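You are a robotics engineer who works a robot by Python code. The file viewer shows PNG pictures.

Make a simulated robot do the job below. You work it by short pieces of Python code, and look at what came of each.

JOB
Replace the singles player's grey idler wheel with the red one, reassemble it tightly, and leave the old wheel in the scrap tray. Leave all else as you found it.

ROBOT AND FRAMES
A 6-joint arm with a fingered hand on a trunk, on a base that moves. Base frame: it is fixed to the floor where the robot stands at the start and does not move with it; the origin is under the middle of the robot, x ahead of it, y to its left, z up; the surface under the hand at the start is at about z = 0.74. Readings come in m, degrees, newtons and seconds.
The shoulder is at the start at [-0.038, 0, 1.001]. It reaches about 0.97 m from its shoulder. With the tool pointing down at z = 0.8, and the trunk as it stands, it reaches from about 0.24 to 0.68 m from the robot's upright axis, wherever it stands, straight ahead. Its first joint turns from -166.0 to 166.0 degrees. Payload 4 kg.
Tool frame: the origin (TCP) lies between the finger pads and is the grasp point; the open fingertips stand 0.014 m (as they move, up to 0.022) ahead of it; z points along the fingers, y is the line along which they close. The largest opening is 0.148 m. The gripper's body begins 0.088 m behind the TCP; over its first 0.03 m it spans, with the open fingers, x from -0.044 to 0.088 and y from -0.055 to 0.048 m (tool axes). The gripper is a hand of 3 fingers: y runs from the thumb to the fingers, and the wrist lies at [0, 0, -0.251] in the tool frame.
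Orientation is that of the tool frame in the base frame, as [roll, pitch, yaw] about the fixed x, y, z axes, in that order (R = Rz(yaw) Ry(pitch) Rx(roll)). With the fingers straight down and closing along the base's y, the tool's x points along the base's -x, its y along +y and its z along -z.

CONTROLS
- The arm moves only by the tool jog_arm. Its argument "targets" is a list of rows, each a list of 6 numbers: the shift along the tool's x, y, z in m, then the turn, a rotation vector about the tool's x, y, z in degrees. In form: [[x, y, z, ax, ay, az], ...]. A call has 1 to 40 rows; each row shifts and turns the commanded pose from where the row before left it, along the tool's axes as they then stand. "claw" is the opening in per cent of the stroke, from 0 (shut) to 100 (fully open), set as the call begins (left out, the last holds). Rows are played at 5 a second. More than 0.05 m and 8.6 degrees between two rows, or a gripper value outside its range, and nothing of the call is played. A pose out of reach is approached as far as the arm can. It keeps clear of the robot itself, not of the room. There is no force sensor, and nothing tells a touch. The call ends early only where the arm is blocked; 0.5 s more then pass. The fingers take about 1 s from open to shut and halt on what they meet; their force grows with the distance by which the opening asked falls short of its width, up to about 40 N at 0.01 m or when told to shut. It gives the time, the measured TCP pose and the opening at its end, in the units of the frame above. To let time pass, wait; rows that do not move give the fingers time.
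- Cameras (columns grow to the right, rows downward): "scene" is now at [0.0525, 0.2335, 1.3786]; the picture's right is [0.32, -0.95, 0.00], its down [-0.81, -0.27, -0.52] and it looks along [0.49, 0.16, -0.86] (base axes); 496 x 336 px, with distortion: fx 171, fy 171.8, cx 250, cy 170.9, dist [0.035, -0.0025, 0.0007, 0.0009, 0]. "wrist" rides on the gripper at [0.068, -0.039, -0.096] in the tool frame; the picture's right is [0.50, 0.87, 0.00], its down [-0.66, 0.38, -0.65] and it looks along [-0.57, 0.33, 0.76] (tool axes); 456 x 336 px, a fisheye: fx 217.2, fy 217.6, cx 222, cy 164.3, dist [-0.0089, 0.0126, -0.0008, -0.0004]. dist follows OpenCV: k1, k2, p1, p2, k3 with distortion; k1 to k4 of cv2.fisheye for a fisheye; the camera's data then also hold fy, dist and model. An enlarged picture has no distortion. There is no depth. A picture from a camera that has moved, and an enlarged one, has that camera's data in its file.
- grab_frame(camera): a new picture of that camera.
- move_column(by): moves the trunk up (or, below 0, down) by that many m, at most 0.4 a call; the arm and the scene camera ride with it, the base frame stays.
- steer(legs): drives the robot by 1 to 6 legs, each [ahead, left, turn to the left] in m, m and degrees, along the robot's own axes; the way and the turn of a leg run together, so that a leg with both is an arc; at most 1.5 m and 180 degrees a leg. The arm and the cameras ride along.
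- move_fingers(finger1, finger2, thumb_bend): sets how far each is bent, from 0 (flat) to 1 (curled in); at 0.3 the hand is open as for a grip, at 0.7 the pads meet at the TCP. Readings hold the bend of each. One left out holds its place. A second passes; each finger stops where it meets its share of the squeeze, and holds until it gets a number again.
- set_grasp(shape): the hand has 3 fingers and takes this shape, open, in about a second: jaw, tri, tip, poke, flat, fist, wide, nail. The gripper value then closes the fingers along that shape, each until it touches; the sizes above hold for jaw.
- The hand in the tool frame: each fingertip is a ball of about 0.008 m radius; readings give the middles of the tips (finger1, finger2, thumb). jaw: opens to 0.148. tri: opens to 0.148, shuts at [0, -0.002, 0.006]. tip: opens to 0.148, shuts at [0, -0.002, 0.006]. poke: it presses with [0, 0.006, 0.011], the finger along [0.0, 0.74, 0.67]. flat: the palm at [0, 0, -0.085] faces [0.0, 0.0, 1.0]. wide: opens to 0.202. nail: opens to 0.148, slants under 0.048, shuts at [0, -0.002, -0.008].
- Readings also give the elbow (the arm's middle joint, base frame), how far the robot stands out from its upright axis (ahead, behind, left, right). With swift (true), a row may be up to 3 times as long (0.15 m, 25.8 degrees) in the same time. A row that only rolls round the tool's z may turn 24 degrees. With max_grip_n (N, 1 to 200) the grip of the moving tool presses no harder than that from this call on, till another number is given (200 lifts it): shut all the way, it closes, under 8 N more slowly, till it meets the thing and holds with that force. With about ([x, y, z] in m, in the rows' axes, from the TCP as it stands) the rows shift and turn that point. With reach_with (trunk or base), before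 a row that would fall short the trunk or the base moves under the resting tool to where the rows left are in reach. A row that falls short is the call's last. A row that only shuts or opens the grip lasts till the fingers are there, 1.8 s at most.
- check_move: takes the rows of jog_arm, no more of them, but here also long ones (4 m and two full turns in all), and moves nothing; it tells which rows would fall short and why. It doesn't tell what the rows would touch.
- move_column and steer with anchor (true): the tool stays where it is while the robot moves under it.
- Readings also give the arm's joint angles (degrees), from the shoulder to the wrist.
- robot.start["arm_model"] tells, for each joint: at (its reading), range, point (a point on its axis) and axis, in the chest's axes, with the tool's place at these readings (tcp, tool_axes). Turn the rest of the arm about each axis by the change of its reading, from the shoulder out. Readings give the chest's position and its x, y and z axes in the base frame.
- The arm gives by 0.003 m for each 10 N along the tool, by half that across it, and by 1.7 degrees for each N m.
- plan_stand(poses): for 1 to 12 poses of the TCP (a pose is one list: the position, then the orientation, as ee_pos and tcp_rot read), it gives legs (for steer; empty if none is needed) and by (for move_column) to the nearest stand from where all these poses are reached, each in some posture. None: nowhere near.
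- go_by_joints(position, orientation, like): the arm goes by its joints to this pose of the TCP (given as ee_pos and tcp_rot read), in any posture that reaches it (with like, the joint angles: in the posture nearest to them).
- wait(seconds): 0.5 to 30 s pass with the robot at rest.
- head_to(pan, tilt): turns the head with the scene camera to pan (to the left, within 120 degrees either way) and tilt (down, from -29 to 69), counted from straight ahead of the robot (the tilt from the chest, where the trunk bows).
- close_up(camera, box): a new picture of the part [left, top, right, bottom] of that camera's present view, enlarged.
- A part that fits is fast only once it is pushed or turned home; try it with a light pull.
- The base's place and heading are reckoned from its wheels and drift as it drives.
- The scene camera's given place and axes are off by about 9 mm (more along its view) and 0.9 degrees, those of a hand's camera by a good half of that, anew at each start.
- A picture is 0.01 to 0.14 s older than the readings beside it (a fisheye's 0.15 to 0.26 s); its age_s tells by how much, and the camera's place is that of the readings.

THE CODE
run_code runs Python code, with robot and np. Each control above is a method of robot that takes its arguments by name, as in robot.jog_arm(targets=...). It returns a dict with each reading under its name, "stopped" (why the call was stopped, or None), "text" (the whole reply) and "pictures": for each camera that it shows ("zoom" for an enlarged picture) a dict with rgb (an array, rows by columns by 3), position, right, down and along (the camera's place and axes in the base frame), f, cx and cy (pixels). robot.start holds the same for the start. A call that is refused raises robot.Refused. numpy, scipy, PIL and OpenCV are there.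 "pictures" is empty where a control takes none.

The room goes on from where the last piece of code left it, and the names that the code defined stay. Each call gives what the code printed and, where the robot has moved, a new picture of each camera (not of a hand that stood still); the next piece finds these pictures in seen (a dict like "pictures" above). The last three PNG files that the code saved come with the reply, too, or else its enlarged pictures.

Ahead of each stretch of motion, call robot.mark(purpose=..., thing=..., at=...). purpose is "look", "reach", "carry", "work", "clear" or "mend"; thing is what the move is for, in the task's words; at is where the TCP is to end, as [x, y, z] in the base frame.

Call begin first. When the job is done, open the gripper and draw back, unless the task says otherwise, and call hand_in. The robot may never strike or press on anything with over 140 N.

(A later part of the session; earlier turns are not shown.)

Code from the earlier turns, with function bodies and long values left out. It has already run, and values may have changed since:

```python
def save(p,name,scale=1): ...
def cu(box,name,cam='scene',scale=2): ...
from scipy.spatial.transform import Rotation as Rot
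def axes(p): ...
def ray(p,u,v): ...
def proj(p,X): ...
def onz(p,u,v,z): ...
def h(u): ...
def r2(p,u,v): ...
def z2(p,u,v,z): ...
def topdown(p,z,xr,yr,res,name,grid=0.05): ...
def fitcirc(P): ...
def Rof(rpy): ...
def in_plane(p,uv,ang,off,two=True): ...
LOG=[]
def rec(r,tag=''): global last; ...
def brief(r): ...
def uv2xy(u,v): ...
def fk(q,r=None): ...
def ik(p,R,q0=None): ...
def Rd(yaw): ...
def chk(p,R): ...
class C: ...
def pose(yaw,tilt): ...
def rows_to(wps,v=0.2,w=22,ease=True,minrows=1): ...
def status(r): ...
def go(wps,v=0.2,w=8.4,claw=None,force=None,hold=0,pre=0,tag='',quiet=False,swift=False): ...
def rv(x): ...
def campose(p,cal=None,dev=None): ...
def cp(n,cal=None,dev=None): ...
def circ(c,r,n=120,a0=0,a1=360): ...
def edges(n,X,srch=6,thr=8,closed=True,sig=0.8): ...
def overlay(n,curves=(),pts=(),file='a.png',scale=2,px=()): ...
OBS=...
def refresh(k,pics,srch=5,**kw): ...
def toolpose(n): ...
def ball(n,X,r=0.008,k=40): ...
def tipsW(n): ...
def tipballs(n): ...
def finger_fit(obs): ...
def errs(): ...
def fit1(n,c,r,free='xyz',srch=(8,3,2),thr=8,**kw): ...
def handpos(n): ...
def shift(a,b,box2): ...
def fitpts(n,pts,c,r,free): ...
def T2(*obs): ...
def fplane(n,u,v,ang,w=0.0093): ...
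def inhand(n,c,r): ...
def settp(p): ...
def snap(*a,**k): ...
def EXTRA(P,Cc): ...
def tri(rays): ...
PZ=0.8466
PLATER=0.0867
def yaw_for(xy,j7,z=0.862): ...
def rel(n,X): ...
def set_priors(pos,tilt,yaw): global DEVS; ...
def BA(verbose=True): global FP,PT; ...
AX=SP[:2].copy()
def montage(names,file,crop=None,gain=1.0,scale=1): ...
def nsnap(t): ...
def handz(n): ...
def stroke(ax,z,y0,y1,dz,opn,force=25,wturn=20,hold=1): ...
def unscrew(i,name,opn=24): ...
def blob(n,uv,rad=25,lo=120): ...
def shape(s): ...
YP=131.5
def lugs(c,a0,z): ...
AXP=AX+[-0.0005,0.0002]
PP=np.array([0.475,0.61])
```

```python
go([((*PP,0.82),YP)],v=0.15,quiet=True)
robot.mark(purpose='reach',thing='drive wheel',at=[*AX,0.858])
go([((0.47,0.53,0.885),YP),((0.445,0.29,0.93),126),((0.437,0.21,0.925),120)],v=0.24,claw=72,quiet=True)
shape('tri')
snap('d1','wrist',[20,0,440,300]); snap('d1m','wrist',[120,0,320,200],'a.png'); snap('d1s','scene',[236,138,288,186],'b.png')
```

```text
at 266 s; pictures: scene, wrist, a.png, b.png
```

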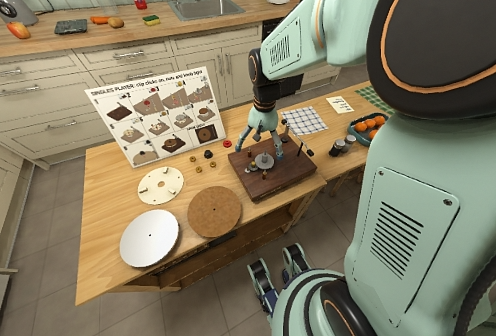

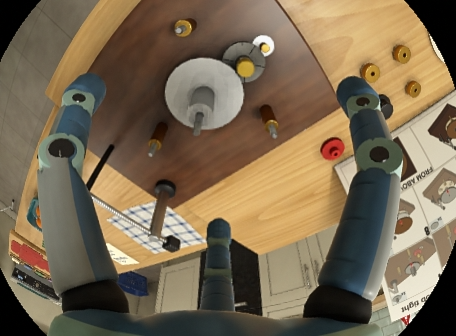

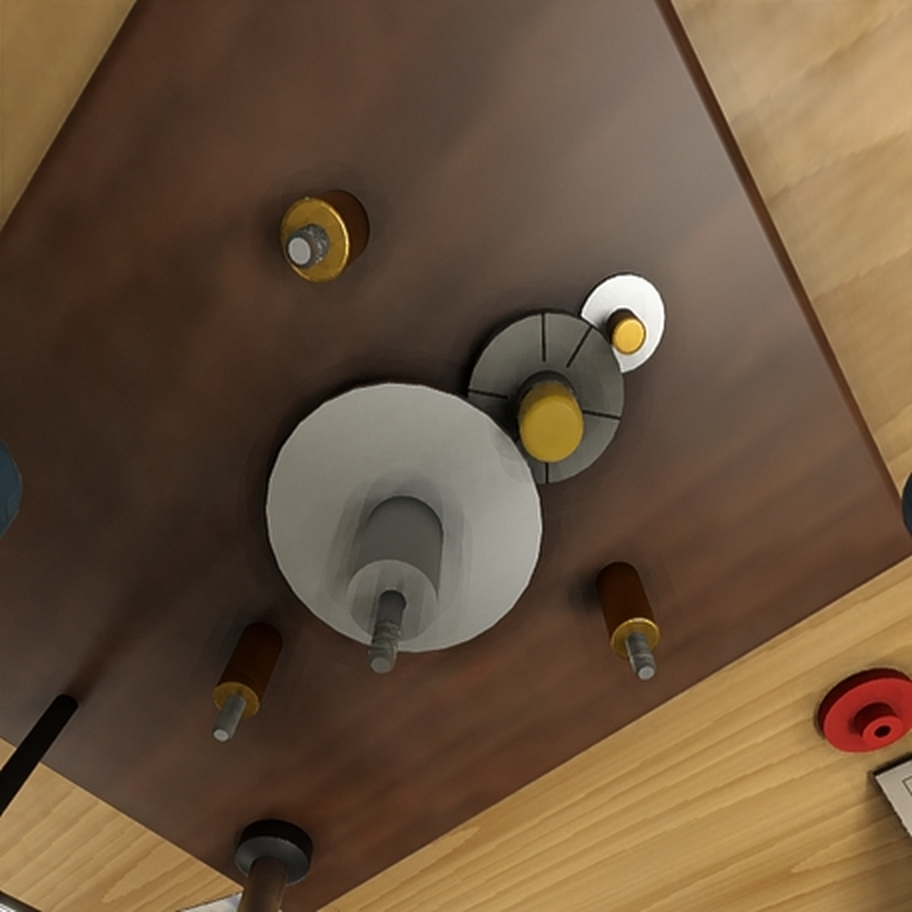

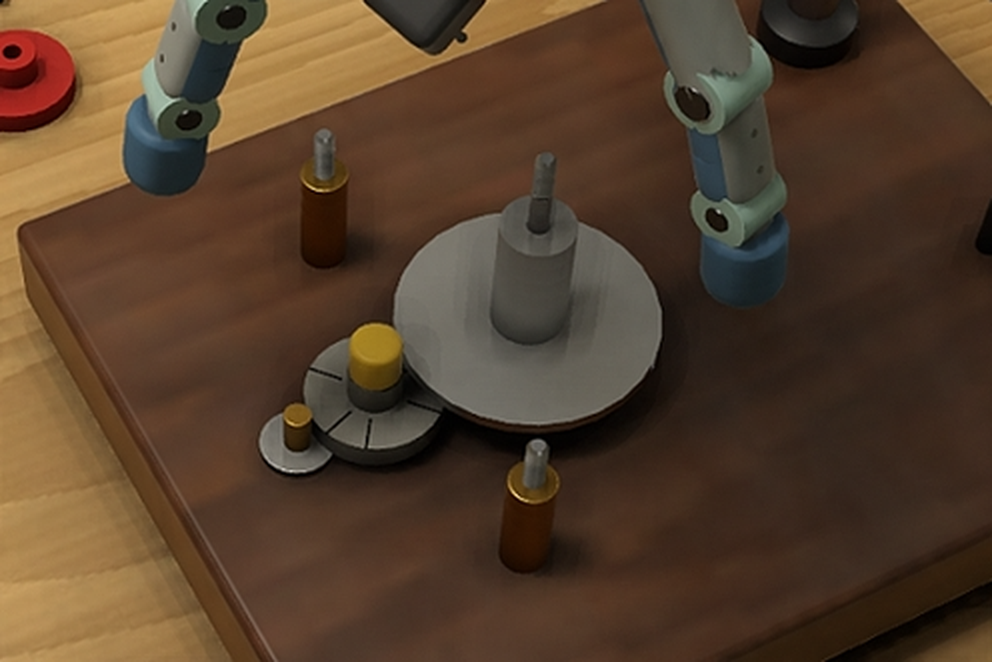

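```python
snap('d1z','wrist',[218,30,280,92],'a.png'); snap('d1y','scene',[243,157,263,177],'b.png')
OBS['st1']+=[('d1m',300,250),('d1s',538,445)]; OBS['st2']+=[('d1m',646,673),('d1s',324,134)]; OBS['st3']+=[('d1m',222,735),('d0s',680,167),('b4s',667,184)]; OBS['spin']+=[('d1m',381,664),('d1s',546,158)]; OBS['red']+=[('d1m',882,730),('d1s',11,51)]
OBS['motor']=[('d1m',628,335),('d1s',297,412)]; OBS['clip']=[('d1m',552,429),('d1s',376,342)]
BA()
```

```text
pillar s4 [0.9 0.1]; spin n0b [-0.3  1.5]; | mat w4 118 0.08| mat w5 69 0.08| mat w6 85 0.07| mat w6m 104 0.07| mat s4 119 0.11| mat w7 80 0.08| mat m0 106 0.16| platter p1 120 0.06
cal w [ 0.0575  0.9285 -0.0046] [-0.1269  0.5386 -1.2508] s [ 8.1038 -6.923  -9.113 ] [ 0.0626  0.0756 -0.1893]
dev ['a0', 'd1m', 'k7w', 'm0', 'n0', 'p1', 'w4', 'w5', 'w6', 'w7'] 
 [[-0.8   0.61  0.17 -0.03  0.01  1.43]
 [-0.31 -0.06 -0.3   0.    0.05 -0.19]
 [ 0.34 -0.27  0.47 -0.03 -0.03  0.27]
 [ 0.3  -0.22 -0.74  0.12 -0.03  0.01]
 [-0.07  0.38 -0.28  0.04  0.06 -0.21]
 [-0.06  0.44  0.28  0.04  0.06 -0.  ]
 [ 0.48  0.12  0.08  0.01 -0.01 -0.39]
 [-0.62 -0.4   0.35 -0.13  0.13  1.2 ]
 [ 1.32 -0.36  0.45 -0.03 -0.08  0.05]
 [-0.35 -0.13 -0.5  -0.01 -0.01  0.03]]
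{'pillar': array([0.5308, 0.0596, 0.8966]), 'knobtop': array([0.4342, 0.1902, 0.8978]), 'red': array([0.6231, 0.3104, 0.7769]), 'sheet': array([0.664 , 0.307 , 0.7626]), 'sk': array([0.669 , 0.4041, 0.8046]), 'st1': array([0.3672, 0.2125, 0.8592]), 'st2': array([0.4872, 0.2371, 0.8592]), 'spin': array([0.4342, 0.1903, 0.8924]), 'lugA1': array([0.4239, 0.2681, 0.8586]), 'lugA2': array([0.4283, 0.2418, 0.8605]), 'st3': array([0.4483, 0.1211, 0.8592]), 'motor': array([0.4185, 0.2641, 0.8239]), 'clip': array([0.4237, 0.2399, 0.8417])}
{'mat': (array([0.4345, 0.1903, 0.878 ]), np.float64(0.09473)), 'platter': (array([0.4344, 0.1902, 0.8733]), np.float64(0.0875))}
at 266 s; pictures: a.png, b.png
```

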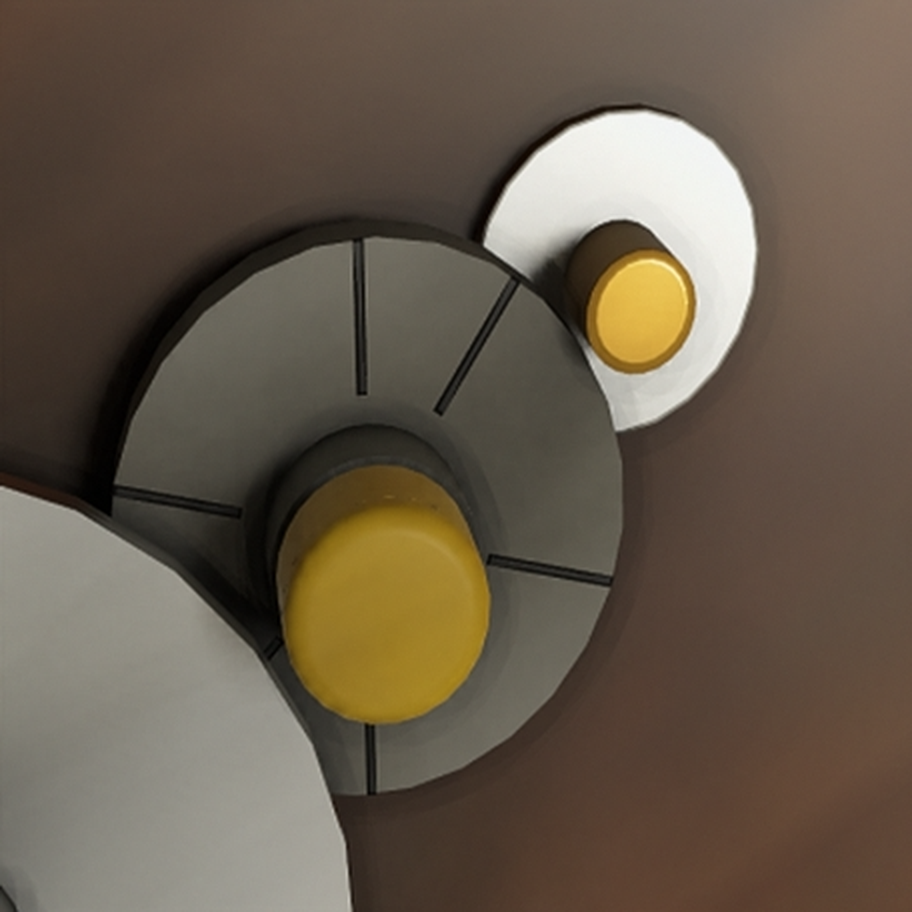

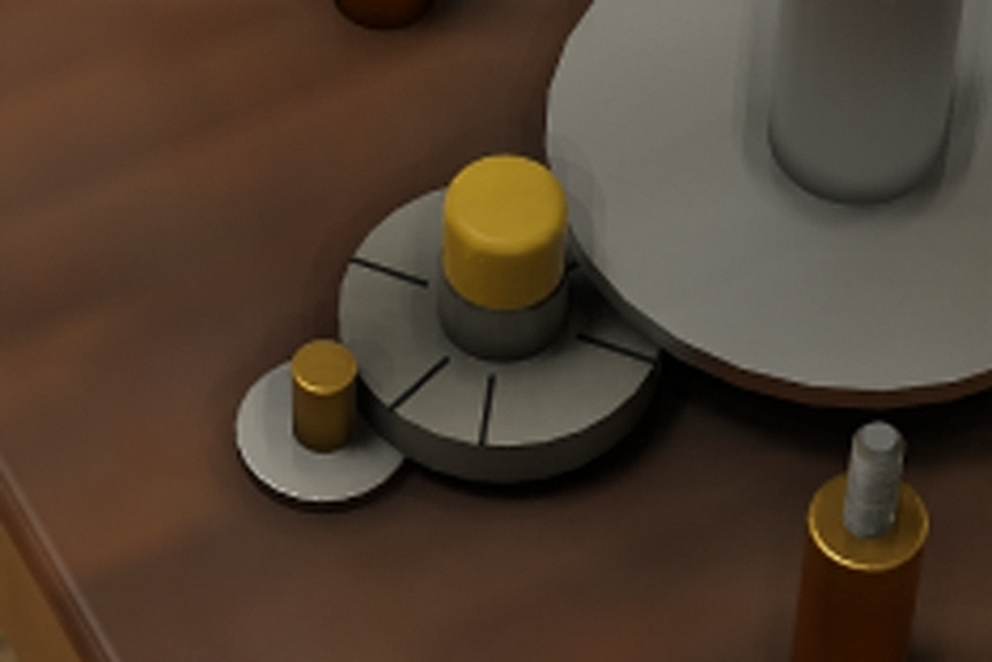

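```python
AX=PT['spin'][:2].copy(); ST0=[PT[k][:2].copy() for k in ('st1','st2','st3')]
print('crack ends',T2(('d1z',358,239),('d1y',484,445)),T2(('d1z',516,281),('d1y',392,409)),T2(('d1z',610,580),('d1y',351,260)),T2(('d1z',115,491),('d1y',657,359)))
zi=np.mean([T2(('d1z',358,239),('d1y',484,445))[0][2],T2(('d1z',516,281),('d1y',392,409))[0][2],T2(('d1z',610,580),('d1y',351,260))[0][2]])
c,e=fitpts('d1z',[(358,238),(516,280),(622,470),(611,580),(372,796),(115,490),(180,345),(520,725)],[0.4237,0.24,zi],0.02,'xyr'); print('idler top',c,e); IX=c[:2].copy()
print('idler top s',fitpts('d1y',[(339,310),(351,260),(392,409),(484,446),(600,418),(657,360),(410,200)],[0.4237,0.24,zi],0.02,'xyr'))
print('idler bot s',fitpts('d1y',[(495,482),(420,465),(590,460)],[*IX,zi-.008],c[3],'z'))
print('hub base',fitpts('d1y',[(439,310),(500,360),(566,315)],[*IX,zi],0.008,'zr'))
print('clip base',fitpts('d1y',[(503,311),(460,295),(545,296)],[*IX,zi+.01],0.0075,'z'),fitpts('d1z',[(385,464),(310,497),(455,495)],[*IX,zi+.01],0.0075,'z'))
print('clip top',fitpts('d1z',[(283,610),(491,610),(385,724),(385,503)],[*IX,zi+.02],0.0075,'zr'),fitpts('d1y',[(444,205),(568,205),(506,155),(506,254)],[*IX,zi+.02],0.0075,'zr'))
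print('flange',fit1('d1m',[*AX,0.824],0.038,'zr',srch=(15,6,2)),fitpts('d1s',[(393,315),(662,320),(530,425),(450,237),(610,240)],[*AX,0.824],0.038,'zr'))
print('post foot',fitpts('d1s',[(526,572),(505,562),(548,562)],[*ST0[0],0.806],0.007,'z'),'post top',fitpts('d1s',[(507,482),(560,482),(534,503)],[*ST0[0],0.843],0.007,'zr'))
print(np.linalg.norm(IX-AX),np.degrees(np.arctan2(*(IX-AX)[::-1])),np.linalg.norm(IX-PT['motor'][:2]),[np.linalg.norm(IX-s).round(4) for s in ST0])
```

```text
crack ends (array([0.4056, 0.2477, 0.8172]), array([0.23, 0.23])) (array([0.4139, 0.257 , 0.8172]), array([0.15, 0.15])) (array([0.4371, 0.2557, 0.8172]), array([0.04, 0.04])) (array([0.4117, 0.2235, 0.8179]), array([0.26, 0.26]))
idler top [0.4246 0.2397 0.8172 0.0205] [ 0.16  0.01  0.02 -0.05  0.2  -0.03 -0.15 -0.17]
idler top s (array([0.4246, 0.2395, 0.8172, 0.0206]), array([-0.08, -0.06, -0.04,  0.26, -0.26,  0.08,  0.09]))
idler bot s (array([0.4246, 0.2397, 0.8091, 0.0205]), array([-0.02,  0.08, -0.06]))
hub base (array([0.4246, 0.2397, 0.8177, 0.008 ]), array([-0.25, -0.  ,  0.26]))
clip base (array([0.4246, 0.2397, 0.8276, 0.0075]), array([ 0.11, -0.12, -0.04])) (array([0.4246, 0.2397, 0.827 , 0.0075]), array([-0.02, -0.08,  0.31]))
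clip top (array([0.4246, 0.2397, 0.8387, 0.0077]), array([ 0.03, -0.04,  0.02, -0.01])) (array([0.4246, 0.2397, 0.8394, 0.0075]), array([-0.24,  0.28, -0.03, -0.01]))
flange (array([0.4342, 0.1903, 0.8243]), np.float64(0.03910476042510711), 0.09, 119) (array([0.4342, 0.1903, 0.8221, 0.0387]), array([ 0.49,  0.76, -0.47, -1.42,  0.63]))
post foot (array([0.3672, 0.2125, 0.8065, 0.007 ]), array([ 0.05, -0.35,  0.59])) post top (array([0.3672, 0.2125, 0.8423, 0.0071]), array([-0.06,  0.04,  0.02]))
0.050318342343204835 100.9839697382556 0.025166319784332872 [np.float64(0.0635), np.float64(0.0626), np.float64(0.1209)]
at 266 s; pictures: none, as the robot has not moved
```

```python
go([((*AX,0.905),128),((*AX,0.8585),YP)],v=[0.1,0.08],claw=27,pre=0,hold=2)
snap('d2z','wrist',[165,95,275,205],'a.png')
go([],claw=0,force=18,hold=2); print(last['fingertips'])
snap('d3z','wrist',[150,70,290,210],'b.png')
DW=np.array([0.445,0.385])
robot.mark(purpose='carry',thing='drive wheel',at=[*DW,0.81])
go([((*AX,0.875),YP)],v=0.03,hold=2); print(last['fingertips'])
snap('d4z','wrist',[150,70,290,210]); snap('d4s','scene',[240,135,290,180],'c.png')
print(inhand('d3z',[*AX,0.8243],0.0391),inhand('d4z',[*AX,0.840],0.0391))
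```

```text
t267.9 cmd [0.4342 0.1903 0.8585] yaw 131.5 err mm [ 1.7 -4.4  2.6] deg [ 0.   0.3 -0.1] w 0.0458 J7 -41.8 chest [-0.0659, 0.1771, 1.0065]
t269.6 cmd [0.4342 0.1903 0.8585] yaw 131.5 err mm [ 1.9 -4.4  2.2] deg [ 0.   0.3 -0.1] w 0.0176 J7 -41.7 chest [-0.0658, 0.1771, 1.0065]
[[0.0163, 0.0097, 0.0057], [-0.0107, 0.0076, 0.006], [0.0001, -0.0163, 0.0049]]
t270.7 cmd [0.4342 0.1903 0.875 ] yaw 131.5 err mm [ 0.7 -1.5  0.5] deg [-0.2  0.2 -0.2] w 0.0169 J7 -41.4 chest [-0.0656, 0.1768, 1.0065]
[[0.0148, 0.0084, 0.0051], [-0.0105, 0.0063, 0.0055], [0.0001, -0.0163, 0.0049]]
(array([ -2. ,   2.9, -33.8]), 0.26, 69) (array([ -1.9,   2. , -33.8]), 0.23, 76)
at 271 s; pictures: scene, wrist, a.png, b.png, c.png
```

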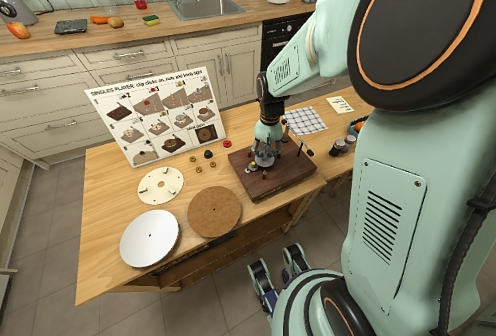

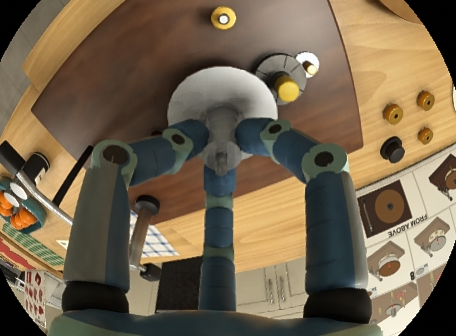

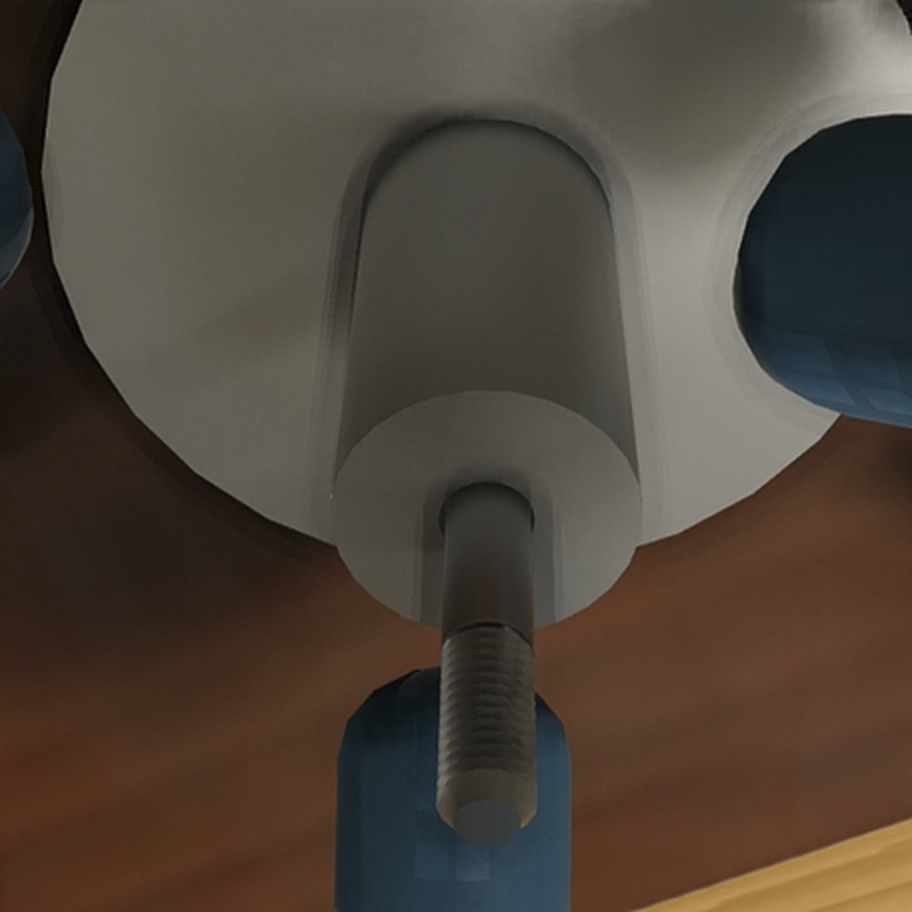

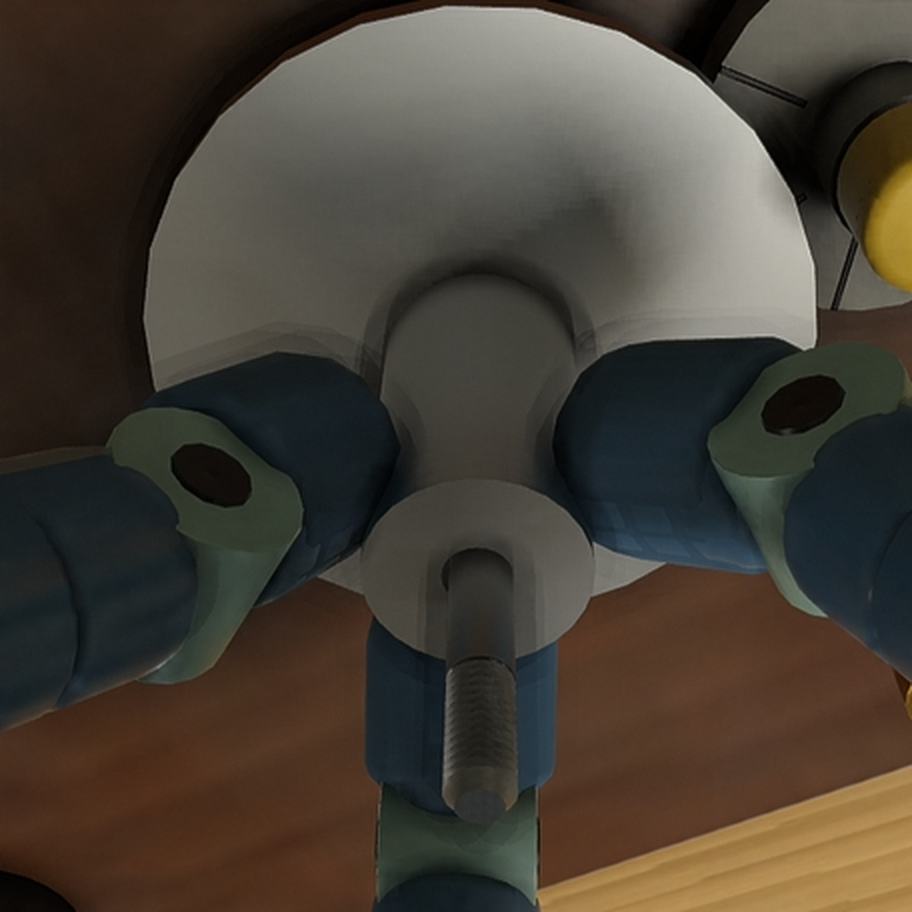

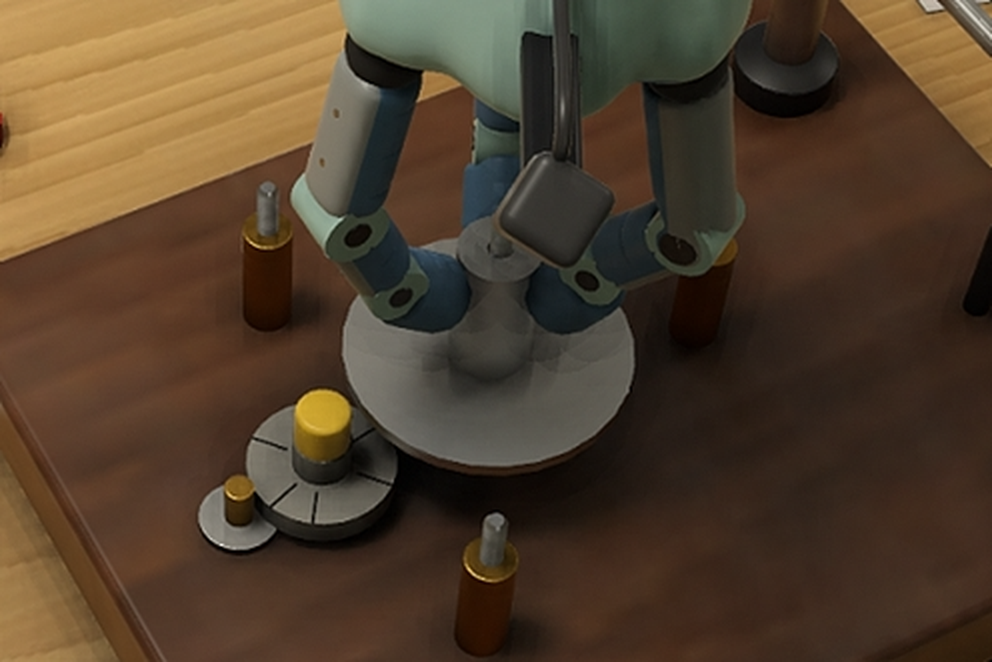

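```python
A2=AX+[0.001,-0.0015]
go([((*A2,0.89),YP),((*A2,0.93),YP),((*A2,0.955),YP)],v=[0.04,0.05,0.06],hold=2); print(last['fingertips'])
snap('d5z','wrist',[150,70,290,210],'a.png'); snap('d5s','scene',[236,115,296,180],'b.png')
print(inhand('d5z',[*AX,0.921],0.0391))
```

```text
t273.0 cmd [0.4352 0.1888 0.955 ] yaw 131.5 err mm [ 0.6 -1.3  0.1] deg [ 0.   0.1 -0.1] w 0.0179 J7 -41.6 chest [-0.0658, 0.1771, 1.0065]
[[0.0148, 0.0084, 0.0051], [-0.0111, 0.0058, 0.0053], [0.0001, -0.0163, 0.0049]]
(array([ -2.2,   2.5, -33.3]), 0.38, 69)
at 273 s; pictures: scene, wrist, a.png, b.png
```

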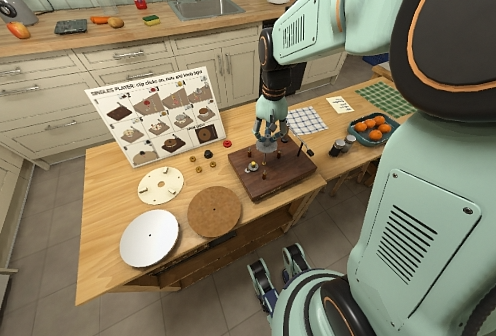

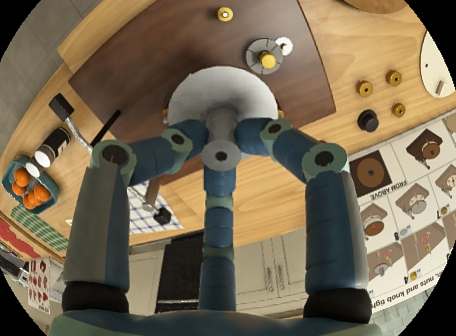

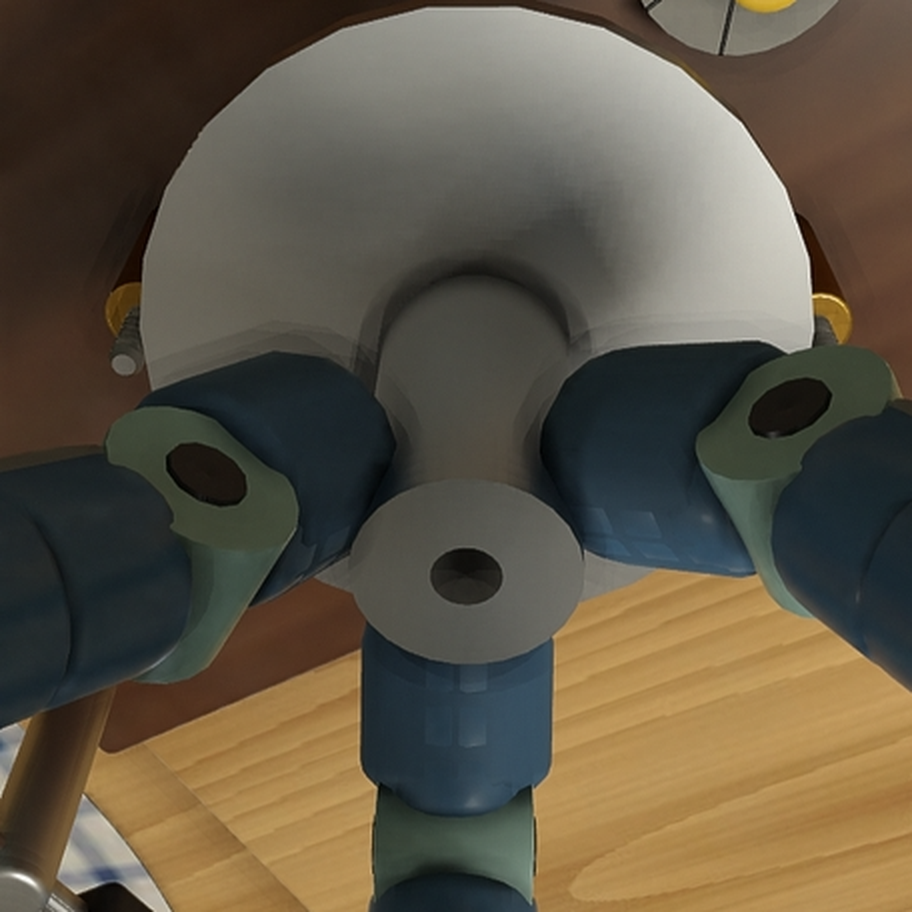

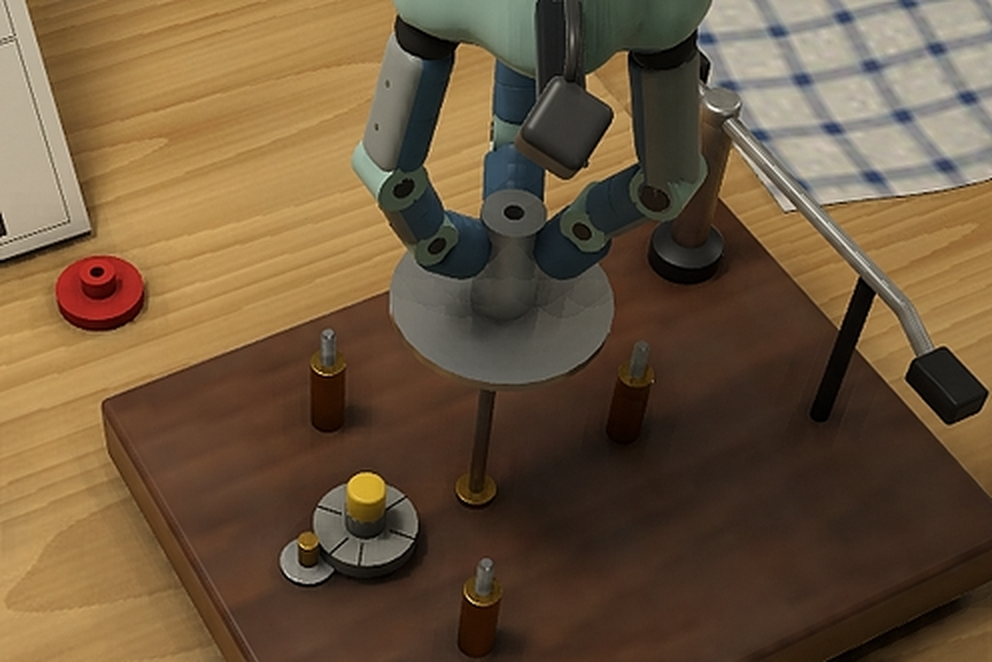

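```python
print('collar',fitpts('d5s',[(456,489),(496,489),(476,504),(463,478)],[*AX,0.809],0.008,'zr'))
go([((0.438,0.23,0.955),138),((0.444,0.36,0.90),160),((*DW,0.84),170),((*DW,0.818),170),((*DW,0.8098),170)],v=[0.15,0.2,0.15,0.07,0.02],hold=2)
snap('d6z','wrist',[150,70,290,210]); print(inhand('d6z',[*DW,0.776],0.0391))
robot.mark(purpose='clear',thing='drive wheel',at=[*DW,0.85])
go([],claw=24,hold=3)
snap('d7z','wrist',[150,70,290,210],'a.png'); print(inhand('d7z',[*DW,0.776],0.0391))
go([((*DW,0.85),172)],v=0.12,quiet=True)
robot.mark(purpose='reach',thing='clip',at=[*IX,0.841])
YI=213
go([((0.438,0.35,0.895),185),((0.426,0.255,0.895),208),((*IX,0.885),YI),((*IX,0.866),YI)],v=[0.2,0.2,0.1,0.06],claw=20,hold=3); print(last['fingertips'])
snap('e0z','wrist',[175,80,265,170],'b.png'); snap('e0s','scene',[236,135,288,183],'c.png'); snap('e0','wrist',[20,0,440,300])
```

```text
collar (array([0.4342, 0.1903, 0.8085, 0.0077]), array([ 0.2 ,  0.41, -0.22, -0.39]))
t276.4 cmd [0.445  0.385  0.8098] yaw 170.0 err mm [ 2.4 -3.4  0.8] deg [ 0.   0.1 -0.3] w 0.0179 J7 -53.2 chest [-0.0659, 0.1771, 1.0065]
(array([ -4.2,   1.1, -30.3]), 0.54, 24)
t277.7 cmd [0.445  0.385  0.8098] yaw 170.0 err mm [ 2.4 -3.4  1. ] deg [ 0.   0.1 -0.3] w 0.0365 J7 -53.2 chest [-0.0659, 0.1771, 1.0065]
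(array([ -3.4,   2.3, -32.2]), 0.46, 20)
t280.8 cmd [0.4246 0.2397 0.866 ] yaw 213.0 err mm [ 1.1 -3.5 -0.7] deg [-0.  -0.  -0.3] w 0.0303 J7 -115.2 chest [-0.0659, 0.1771, 1.0065]
[[0.0188, 0.0113, 0.0056], [-0.019, 0.0103, 0.006], [-0.0001, -0.023, 0.0057]]
at 281 s; pictures: scene, wrist, a.png, b.png, c.png
```

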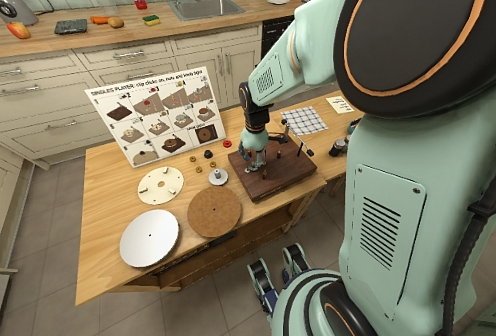

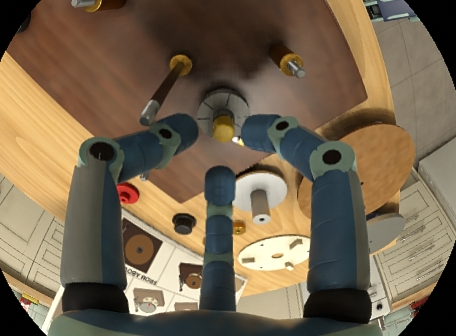

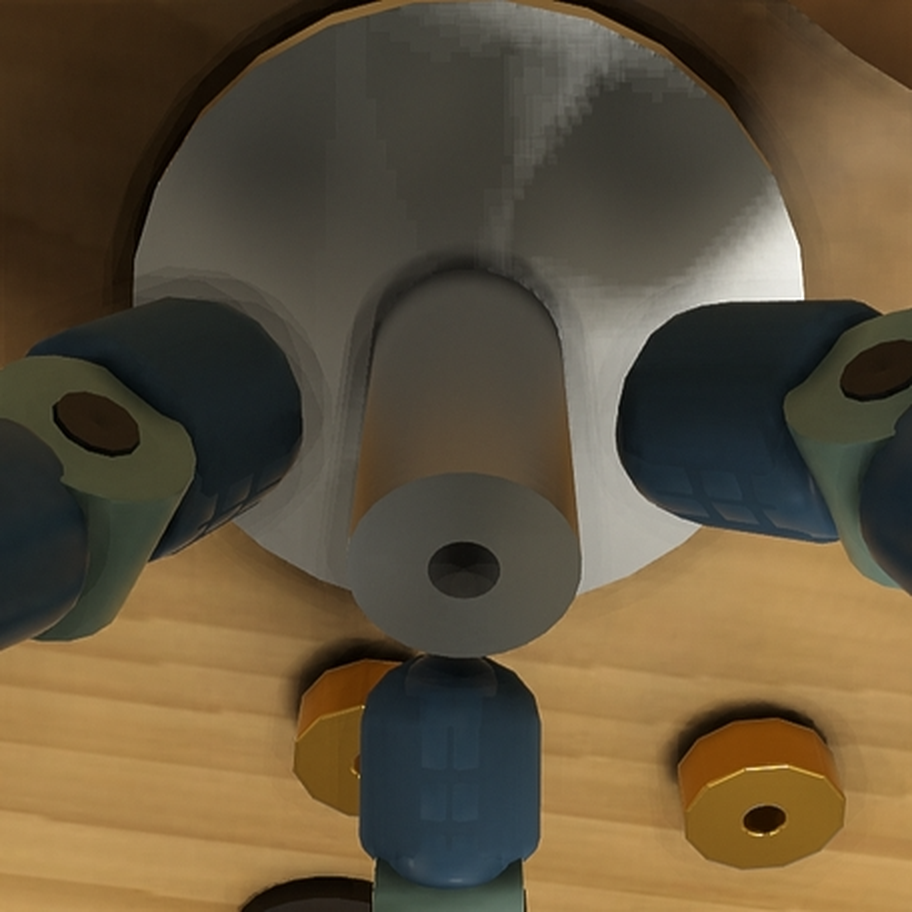

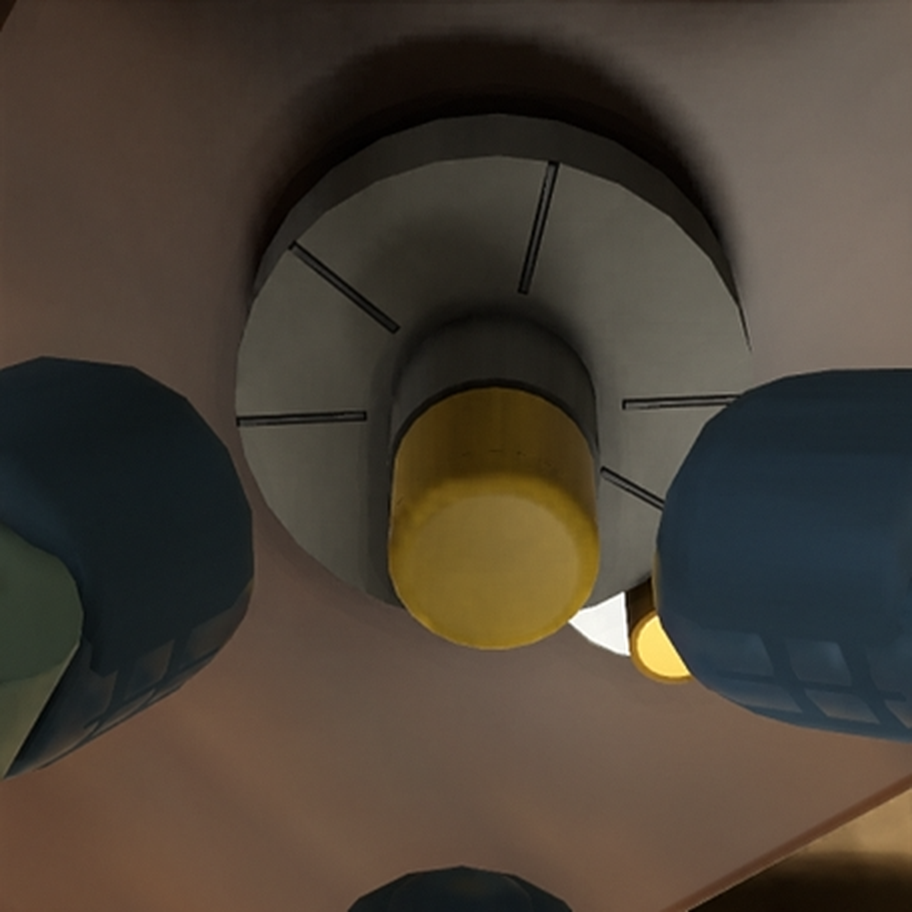

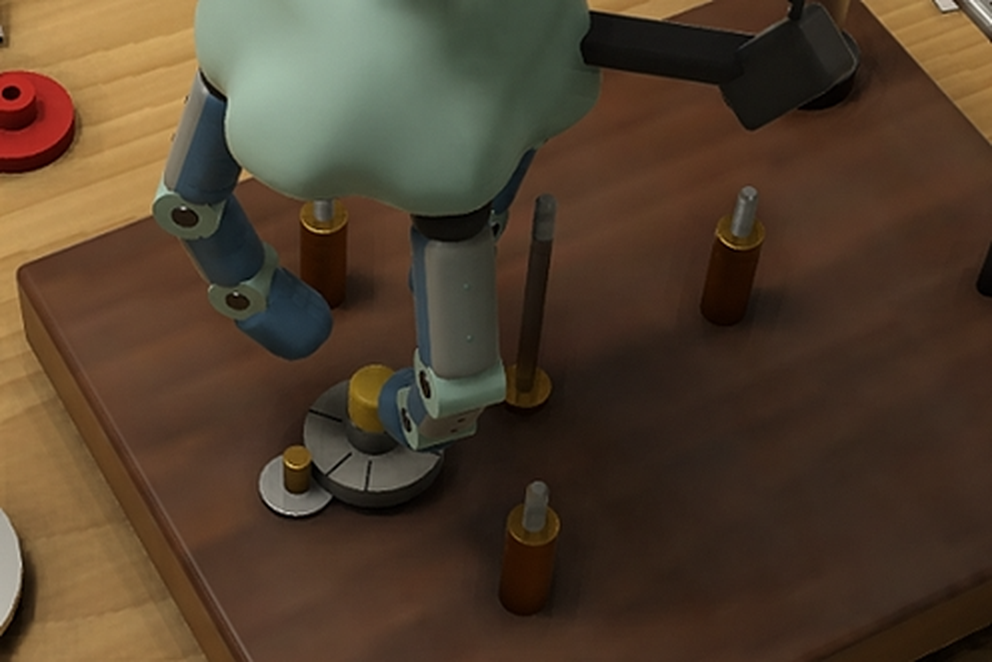

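```python
for tag,r in LOG[-42:]:
    if 'cmd' in r:
        p,R,y=r['cmd']; print(r['time'],tag,p.round(3),round(y),((np.array(r['ee_pos'])-p)*1e3).round(1),((fk(r['joint angles'],r)[0]-p)*1e3).round(1),Rot.from_matrix(Rof(r['tcp_rot'])@R.T).as_rotvec(degrees=True).round(1))
c,e=fitpts('e0z',[(238,421),(292,245),(400,170),(555,160),(680,235),(748,370),(290,545),(385,603)],[*IX,0.8172],0.0205,'xyz'); print(c,e,rel('e0z',c),toolpose('e0z')[0])
```

```text
192.8  [0.487 0.237 0.862] -69 [ 2.1 -1.9  0.7] [ 0.9 -0.2  1.1] [-0.1 -0.1 -0.1]
195.1  [0.487 0.237 0.866] 96 [ 0.2 -1.  -0.6] [-0.3 -1.   0.1] [-0.1  0.2  0.3]
198.6  [0.567 0.475 0.774] 99 [ 0.3 -1.3  1.5] [-0.6 -0.7 -0. ] [ 0.1 -0.1 -0.1]
200.1  [0.567 0.475 0.774] 99 [ 0.3 -1.5  1.3] [-0.5 -0.6 -0.1] [ 0.1  0.  -0.1]
200.9  [0.567 0.475 0.815] 99 [-0.1 -2.3 -0.3] [-0.3 -2.4 -0.3] [ 0.1  0.  -0.1]
203.9  [0.448 0.121 0.885] -85 [0.4 1.  0.9] [0.9 1.5 0.9] [-0.1 -0.1 -0.1]
205.3  [0.447 0.121 0.861] -85 [ 2.6 -0.3  2.3] [ 0.8 -0.6  0.9] [-0.1 -0.1 -0. ]
206.4  [0.447 0.121 0.861] -85 [ 2.4 -0.3  2.6] [ 1.4 -0.7  1.8] [-0.1 -0.1 -0. ]
211.0  [0.447 0.121 0.862] 245 [ 0.5 -1.6 -0.4] [ 0.3 -1.4  0.5] [-0.1  0.   0.2]
215.5  [0.447 0.121 0.861] -85 [-1.6 -0.4  0.2] [-1.5 -1.3  0.1] [ 0.3  0.  -0.3]
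216.7  [0.447 0.121 0.861] -85 [-0.3 -2.6  1.3] [-0.4 -0.6  0.5] [ 0.3  0.1 -0.1]
220.6  [0.447 0.121 0.863] 245 [-0.1 -0.6  0.2] [-0.9 -0.4 -0.1] [0.2 0.  0.1]
225.1  [0.447 0.121 0.862] -85 [ 0.3 -1.   0.7] [ 0.4 -1.3 -0.1] [ 0.1  0.  -0.4]
226.0  [0.447 0.121 0.862] -85 [ 0.4 -1.   0.8] [ 0.  -0.4 -0.1] [ 0.2  0.  -0.2]
230.6  [0.447 0.121 0.863] 245 [-0.2  0.4  0.7] [ 0.3  0.3 -0.1] [ 0.1  0.  -0.1]
235.2  [0.447 0.121 0.862] -85 [-0.6 -0.9  1.6] [-1.  -0.5  1.2] [-0.1 -0.1 -0.1]
236.7  [0.447 0.121 0.862] -85 [-1.7 -1.8  0.2] [-1.  -0.5  1. ] [ 0.  -0.1 -0.2]
239.1  [0.447 0.121 0.866] 80 [1.6 0.6 0.3] [ 1.3  0.5 -0.2] [ 0.3  0.  -0. ]
242.7  [0.505 0.458 0.774] 99 [ 0.7 -1.3  1.7] [ 1.1 -1.3  1.2] [ 0.1  0.  -0.4]
244.1  [0.505 0.458 0.774] 99 [ 0.5 -1.4  1.2] [ 0.4 -1.5  0.5] [ 0.1  0.  -0.4]
244.9  [0.505 0.458 0.815] 99 [0.3 0.1 0.1] [ 0.3 -0.2  0. ] [ 0.1  0.  -0.4]
247.2  [0.434 0.19  0.915] 132 [ 1.2 -1.5  0.3] [ 0.2 -0.9 -0.4] [-0.1 -0.1 -0.3]
248.1 wide [0.434 0.19  0.915] 132 [ 1.2 -1.1  0.3] [ 0.4 -0.8  0.1] [-0.1  0.  -0.3]
249.1  [0.434 0.19  0.885] 132 [ 1.7 -1.  -0.5] [ 0.9 -0.5 -0.3] [-0.1  0.  -0.3]
250.1  [0.434 0.19  0.859] 132 [ 1.2 -1.5  0.6] [ 0.1 -0.4  0.5] [-0.1  0.  -0.3]
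252.1  [0.434 0.19  0.859] 132 [ 0.4 -0.3  0.9] [ 0.5 -0.1  0.6] [-0.2 -0.1 -0.3]
253.0  [0.434 0.19  0.866] 132 [-0.9 -1.   0.2] [-0.6 -0.3 -1.2] [-0.1  0.  -0.3]
254.9  [0.434 0.19  0.92 ] 132 [ 1.1 -0.5  0.7] [ 0.9 -0.9  0.7] [-0.1  0.  -0.3]
260.0  [0.475 0.61  0.776] 132 [ 2.  -2.3  3.3] [ 1.  -2.   3.7] [-0.1  0.  -0.3]
261.7  [0.475 0.61  0.776] 132 [ 1.5 -3.   2.1] [ 1.3 -2.1  0.6] [-0.1  0.  -0.3]
262.6  [0.475 0.61  0.82 ] 132 [ 1.5 -2.6 -0.3] [ 1.1 -2.4 -0.2] [-0.1  0.  -0.3]
265.2  [0.437 0.21  0.925] 120 [ 0.5 -0.4 -0.5] [-0.6 -1.6 -0.4] [ 0.  -0.1 -0.1]
266.1 tri [0.437 0.21  0.925] 120 [ 0.8 -0.1 -0.5] [-0.5 -1.  -0.7] [-0.1 -0.  -0.1]
267.9  [0.434 0.19  0.858] 132 [ 1.7 -4.4  2.6] [ 1.2 -2.6  1. ] [ 0.   0.3 -0.1]
269.6  [0.434 0.19  0.858] 132 [ 1.9 -4.4  2.2] [ 1.3 -2.6  0.9] [ 0.   0.3 -0.1]
270.7  [0.434 0.19  0.875] 132 [ 0.7 -1.5  0.5] [ 1.5 -1.5 -0.7] [-0.2  0.2 -0.2]
273.0  [0.435 0.189 0.955] 132 [ 0.6 -1.3  0.1] [ 0.7 -1.6  0.3] [ 0.   0.1 -0.1]
276.4  [0.445 0.385 0.81 ] 170 [ 2.4 -3.4  0.8] [ 1.8 -2.4  0.4] [ 0.   0.1 -0.3]
277.7  [0.445 0.385 0.81 ] 170 [ 2.4 -3.4  1. ] [ 1.3 -2.3  0.5] [ 0.   0.1 -0.3]
278.5  [0.445 0.385 0.85 ] 172 [ 0.5 -1.3  0.7] [ 1.1 -1.5  1.2] [-0.  -0.1 -0.3]
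280.8  [0.425 0.24  0.866] 213 [ 1.1 -3.5 -0.7] [ 0.7 -2.3 -0.9] [-0.  -0.  -0.3]
[0.4249 0.2395 0.8181 0.0205] [-0.34 -0.2   0.15  0.32 -0.21 -0.07  0.41 -0.08] [ -1.    2.9 -46.3] [0.4259 0.2366 0.8644]
at 281 s; pictures: none, as the robot has not moved
```

```python
IC=IX+[-0.001,0.0028]
go([((*IC,0.8420),YI)],v=0.04,hold=3)
snap('e1z','wrist',[175,90,265,180],'a.png'); snap('e1s','scene',[240,148,272,178],'b.png')
print(inhand('e1z',[*IX,0.8172],0.0205))
```

```text
t282.3 cmd [0.4236 0.2425 0.842 ] yaw 213.0 err mm [ 0.4 -2.  -0.3] deg [-0.  -0.  -0.3] w 0.0303 J7 -114.6 chest [-0.0659, 0.1771, 1.0065]
(array([ -1.1,  -1.1, -23. ]), 0.25, 38)
at 282 s; pictures: scene, wrist, a.png, b.png
```

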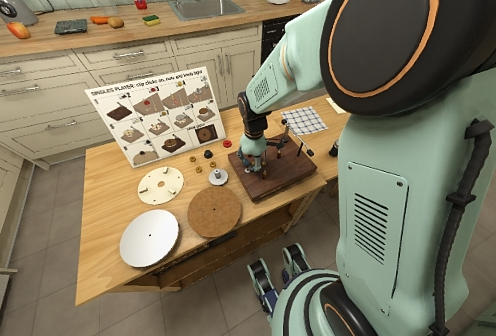

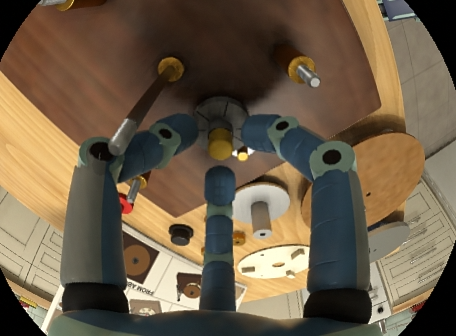

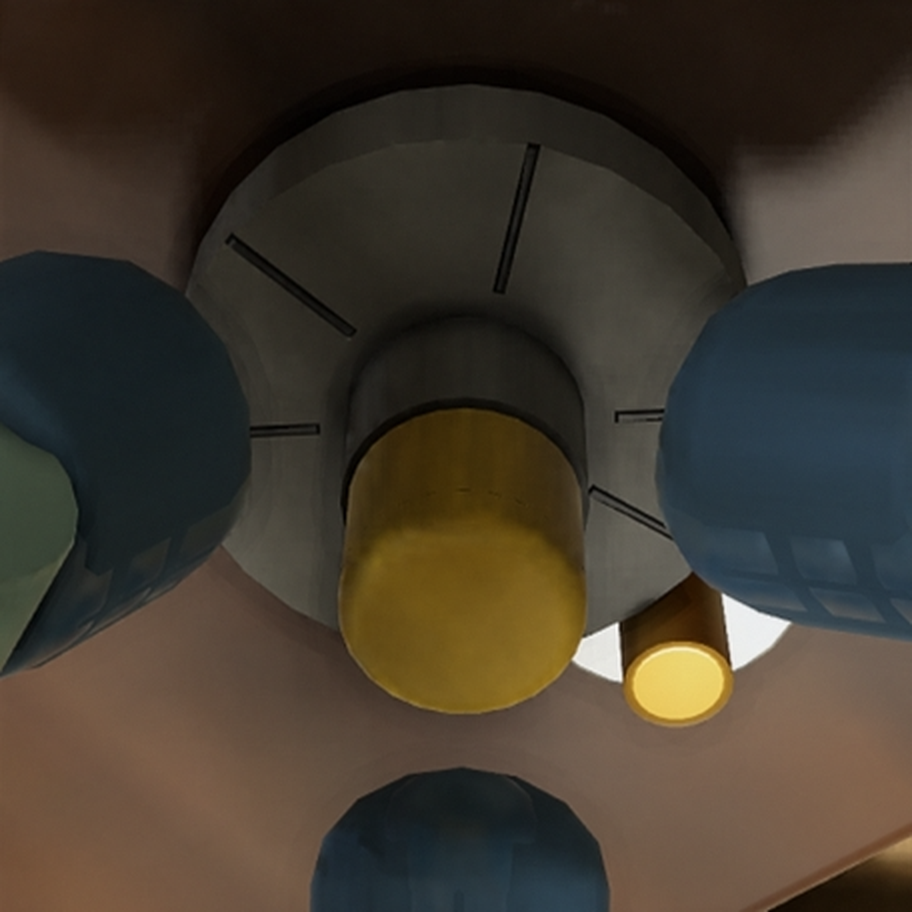

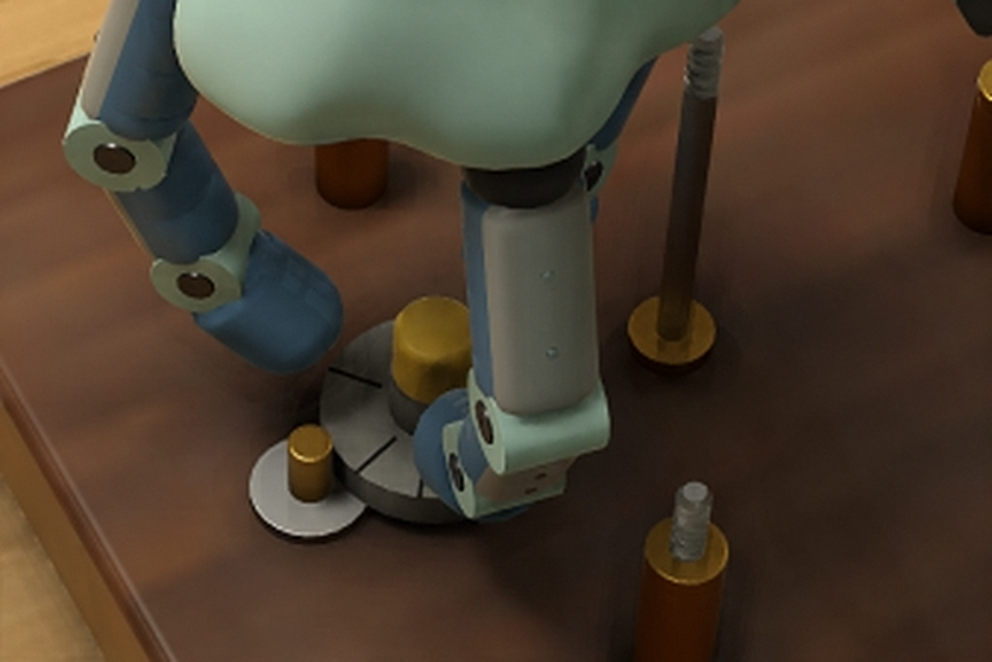

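```python
IC=IC+[-0.0005,-0.0003]
go([((*IC,0.8400),YI)],v=0.02)
go([],claw=0,force=28,hold=2); print(last['fingertips'])
snap('e2z','wrist',[175,90,265,180]); snap('e2s','scene',[236,140,288,186])
robot.mark(purpose='work',thing='clip: pull off',at=[*IC,0.86])
go([((*IC,0.8460),YI)],v=0.007,hold=2); print(last['fingertips'])
snap('e3z','wrist',[175,90,265,180]); snap('e3s','scene',[236,140,288,186],'b.png')
montage(['e2z','e3z'],'a.png',gain=1.8,scale=1.3)
print(shift('e2s','e3s',(0,180,140,400)),shift('e2s','e3s',(480,420,600,600)))
```

```text
t282.8 cmd [0.4231 0.2422 0.84  ] yaw 213.0 err mm [ 1.7 -3.   0.1] deg [-0.  -0.  -0.3] w 0.0303 J7 -114.7 chest [-0.0659, 0.177, 1.0065]
t285.1 cmd [0.4231 0.2422 0.84  ] yaw 213.0 err mm [ 1.8 -1.6  3.1] deg [-0.  -0.1 -0.3] w 0.0115 J7 -114.7 chest [-0.0661, 0.177, 1.0066]
[[0.0092, 0.0071, 0.0035], [-0.008, 0.0055, 0.0036], [0.0002, -0.0119, 0.0053]]
t287.4 cmd [0.4231 0.2422 0.846 ] yaw 213.0 err mm [ 1.4 -0.8  0.7] deg [-0.  -0.  -0.3] w 0.0118 J7 -114.5 chest [-0.0659, 0.1771, 1.0065]
[[0.009, 0.0061, 0.0041], [-0.0089, 0.0043, 0.0044], [-0.0002, -0.0126, 0.0051]]
(array([0.15, 0.03], dtype=float32), 0.999) (array([0.21, 0.1 ], dtype=float32), 0.996)
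at 287 s; pictures: scene, wrist, b.png, a.png
```

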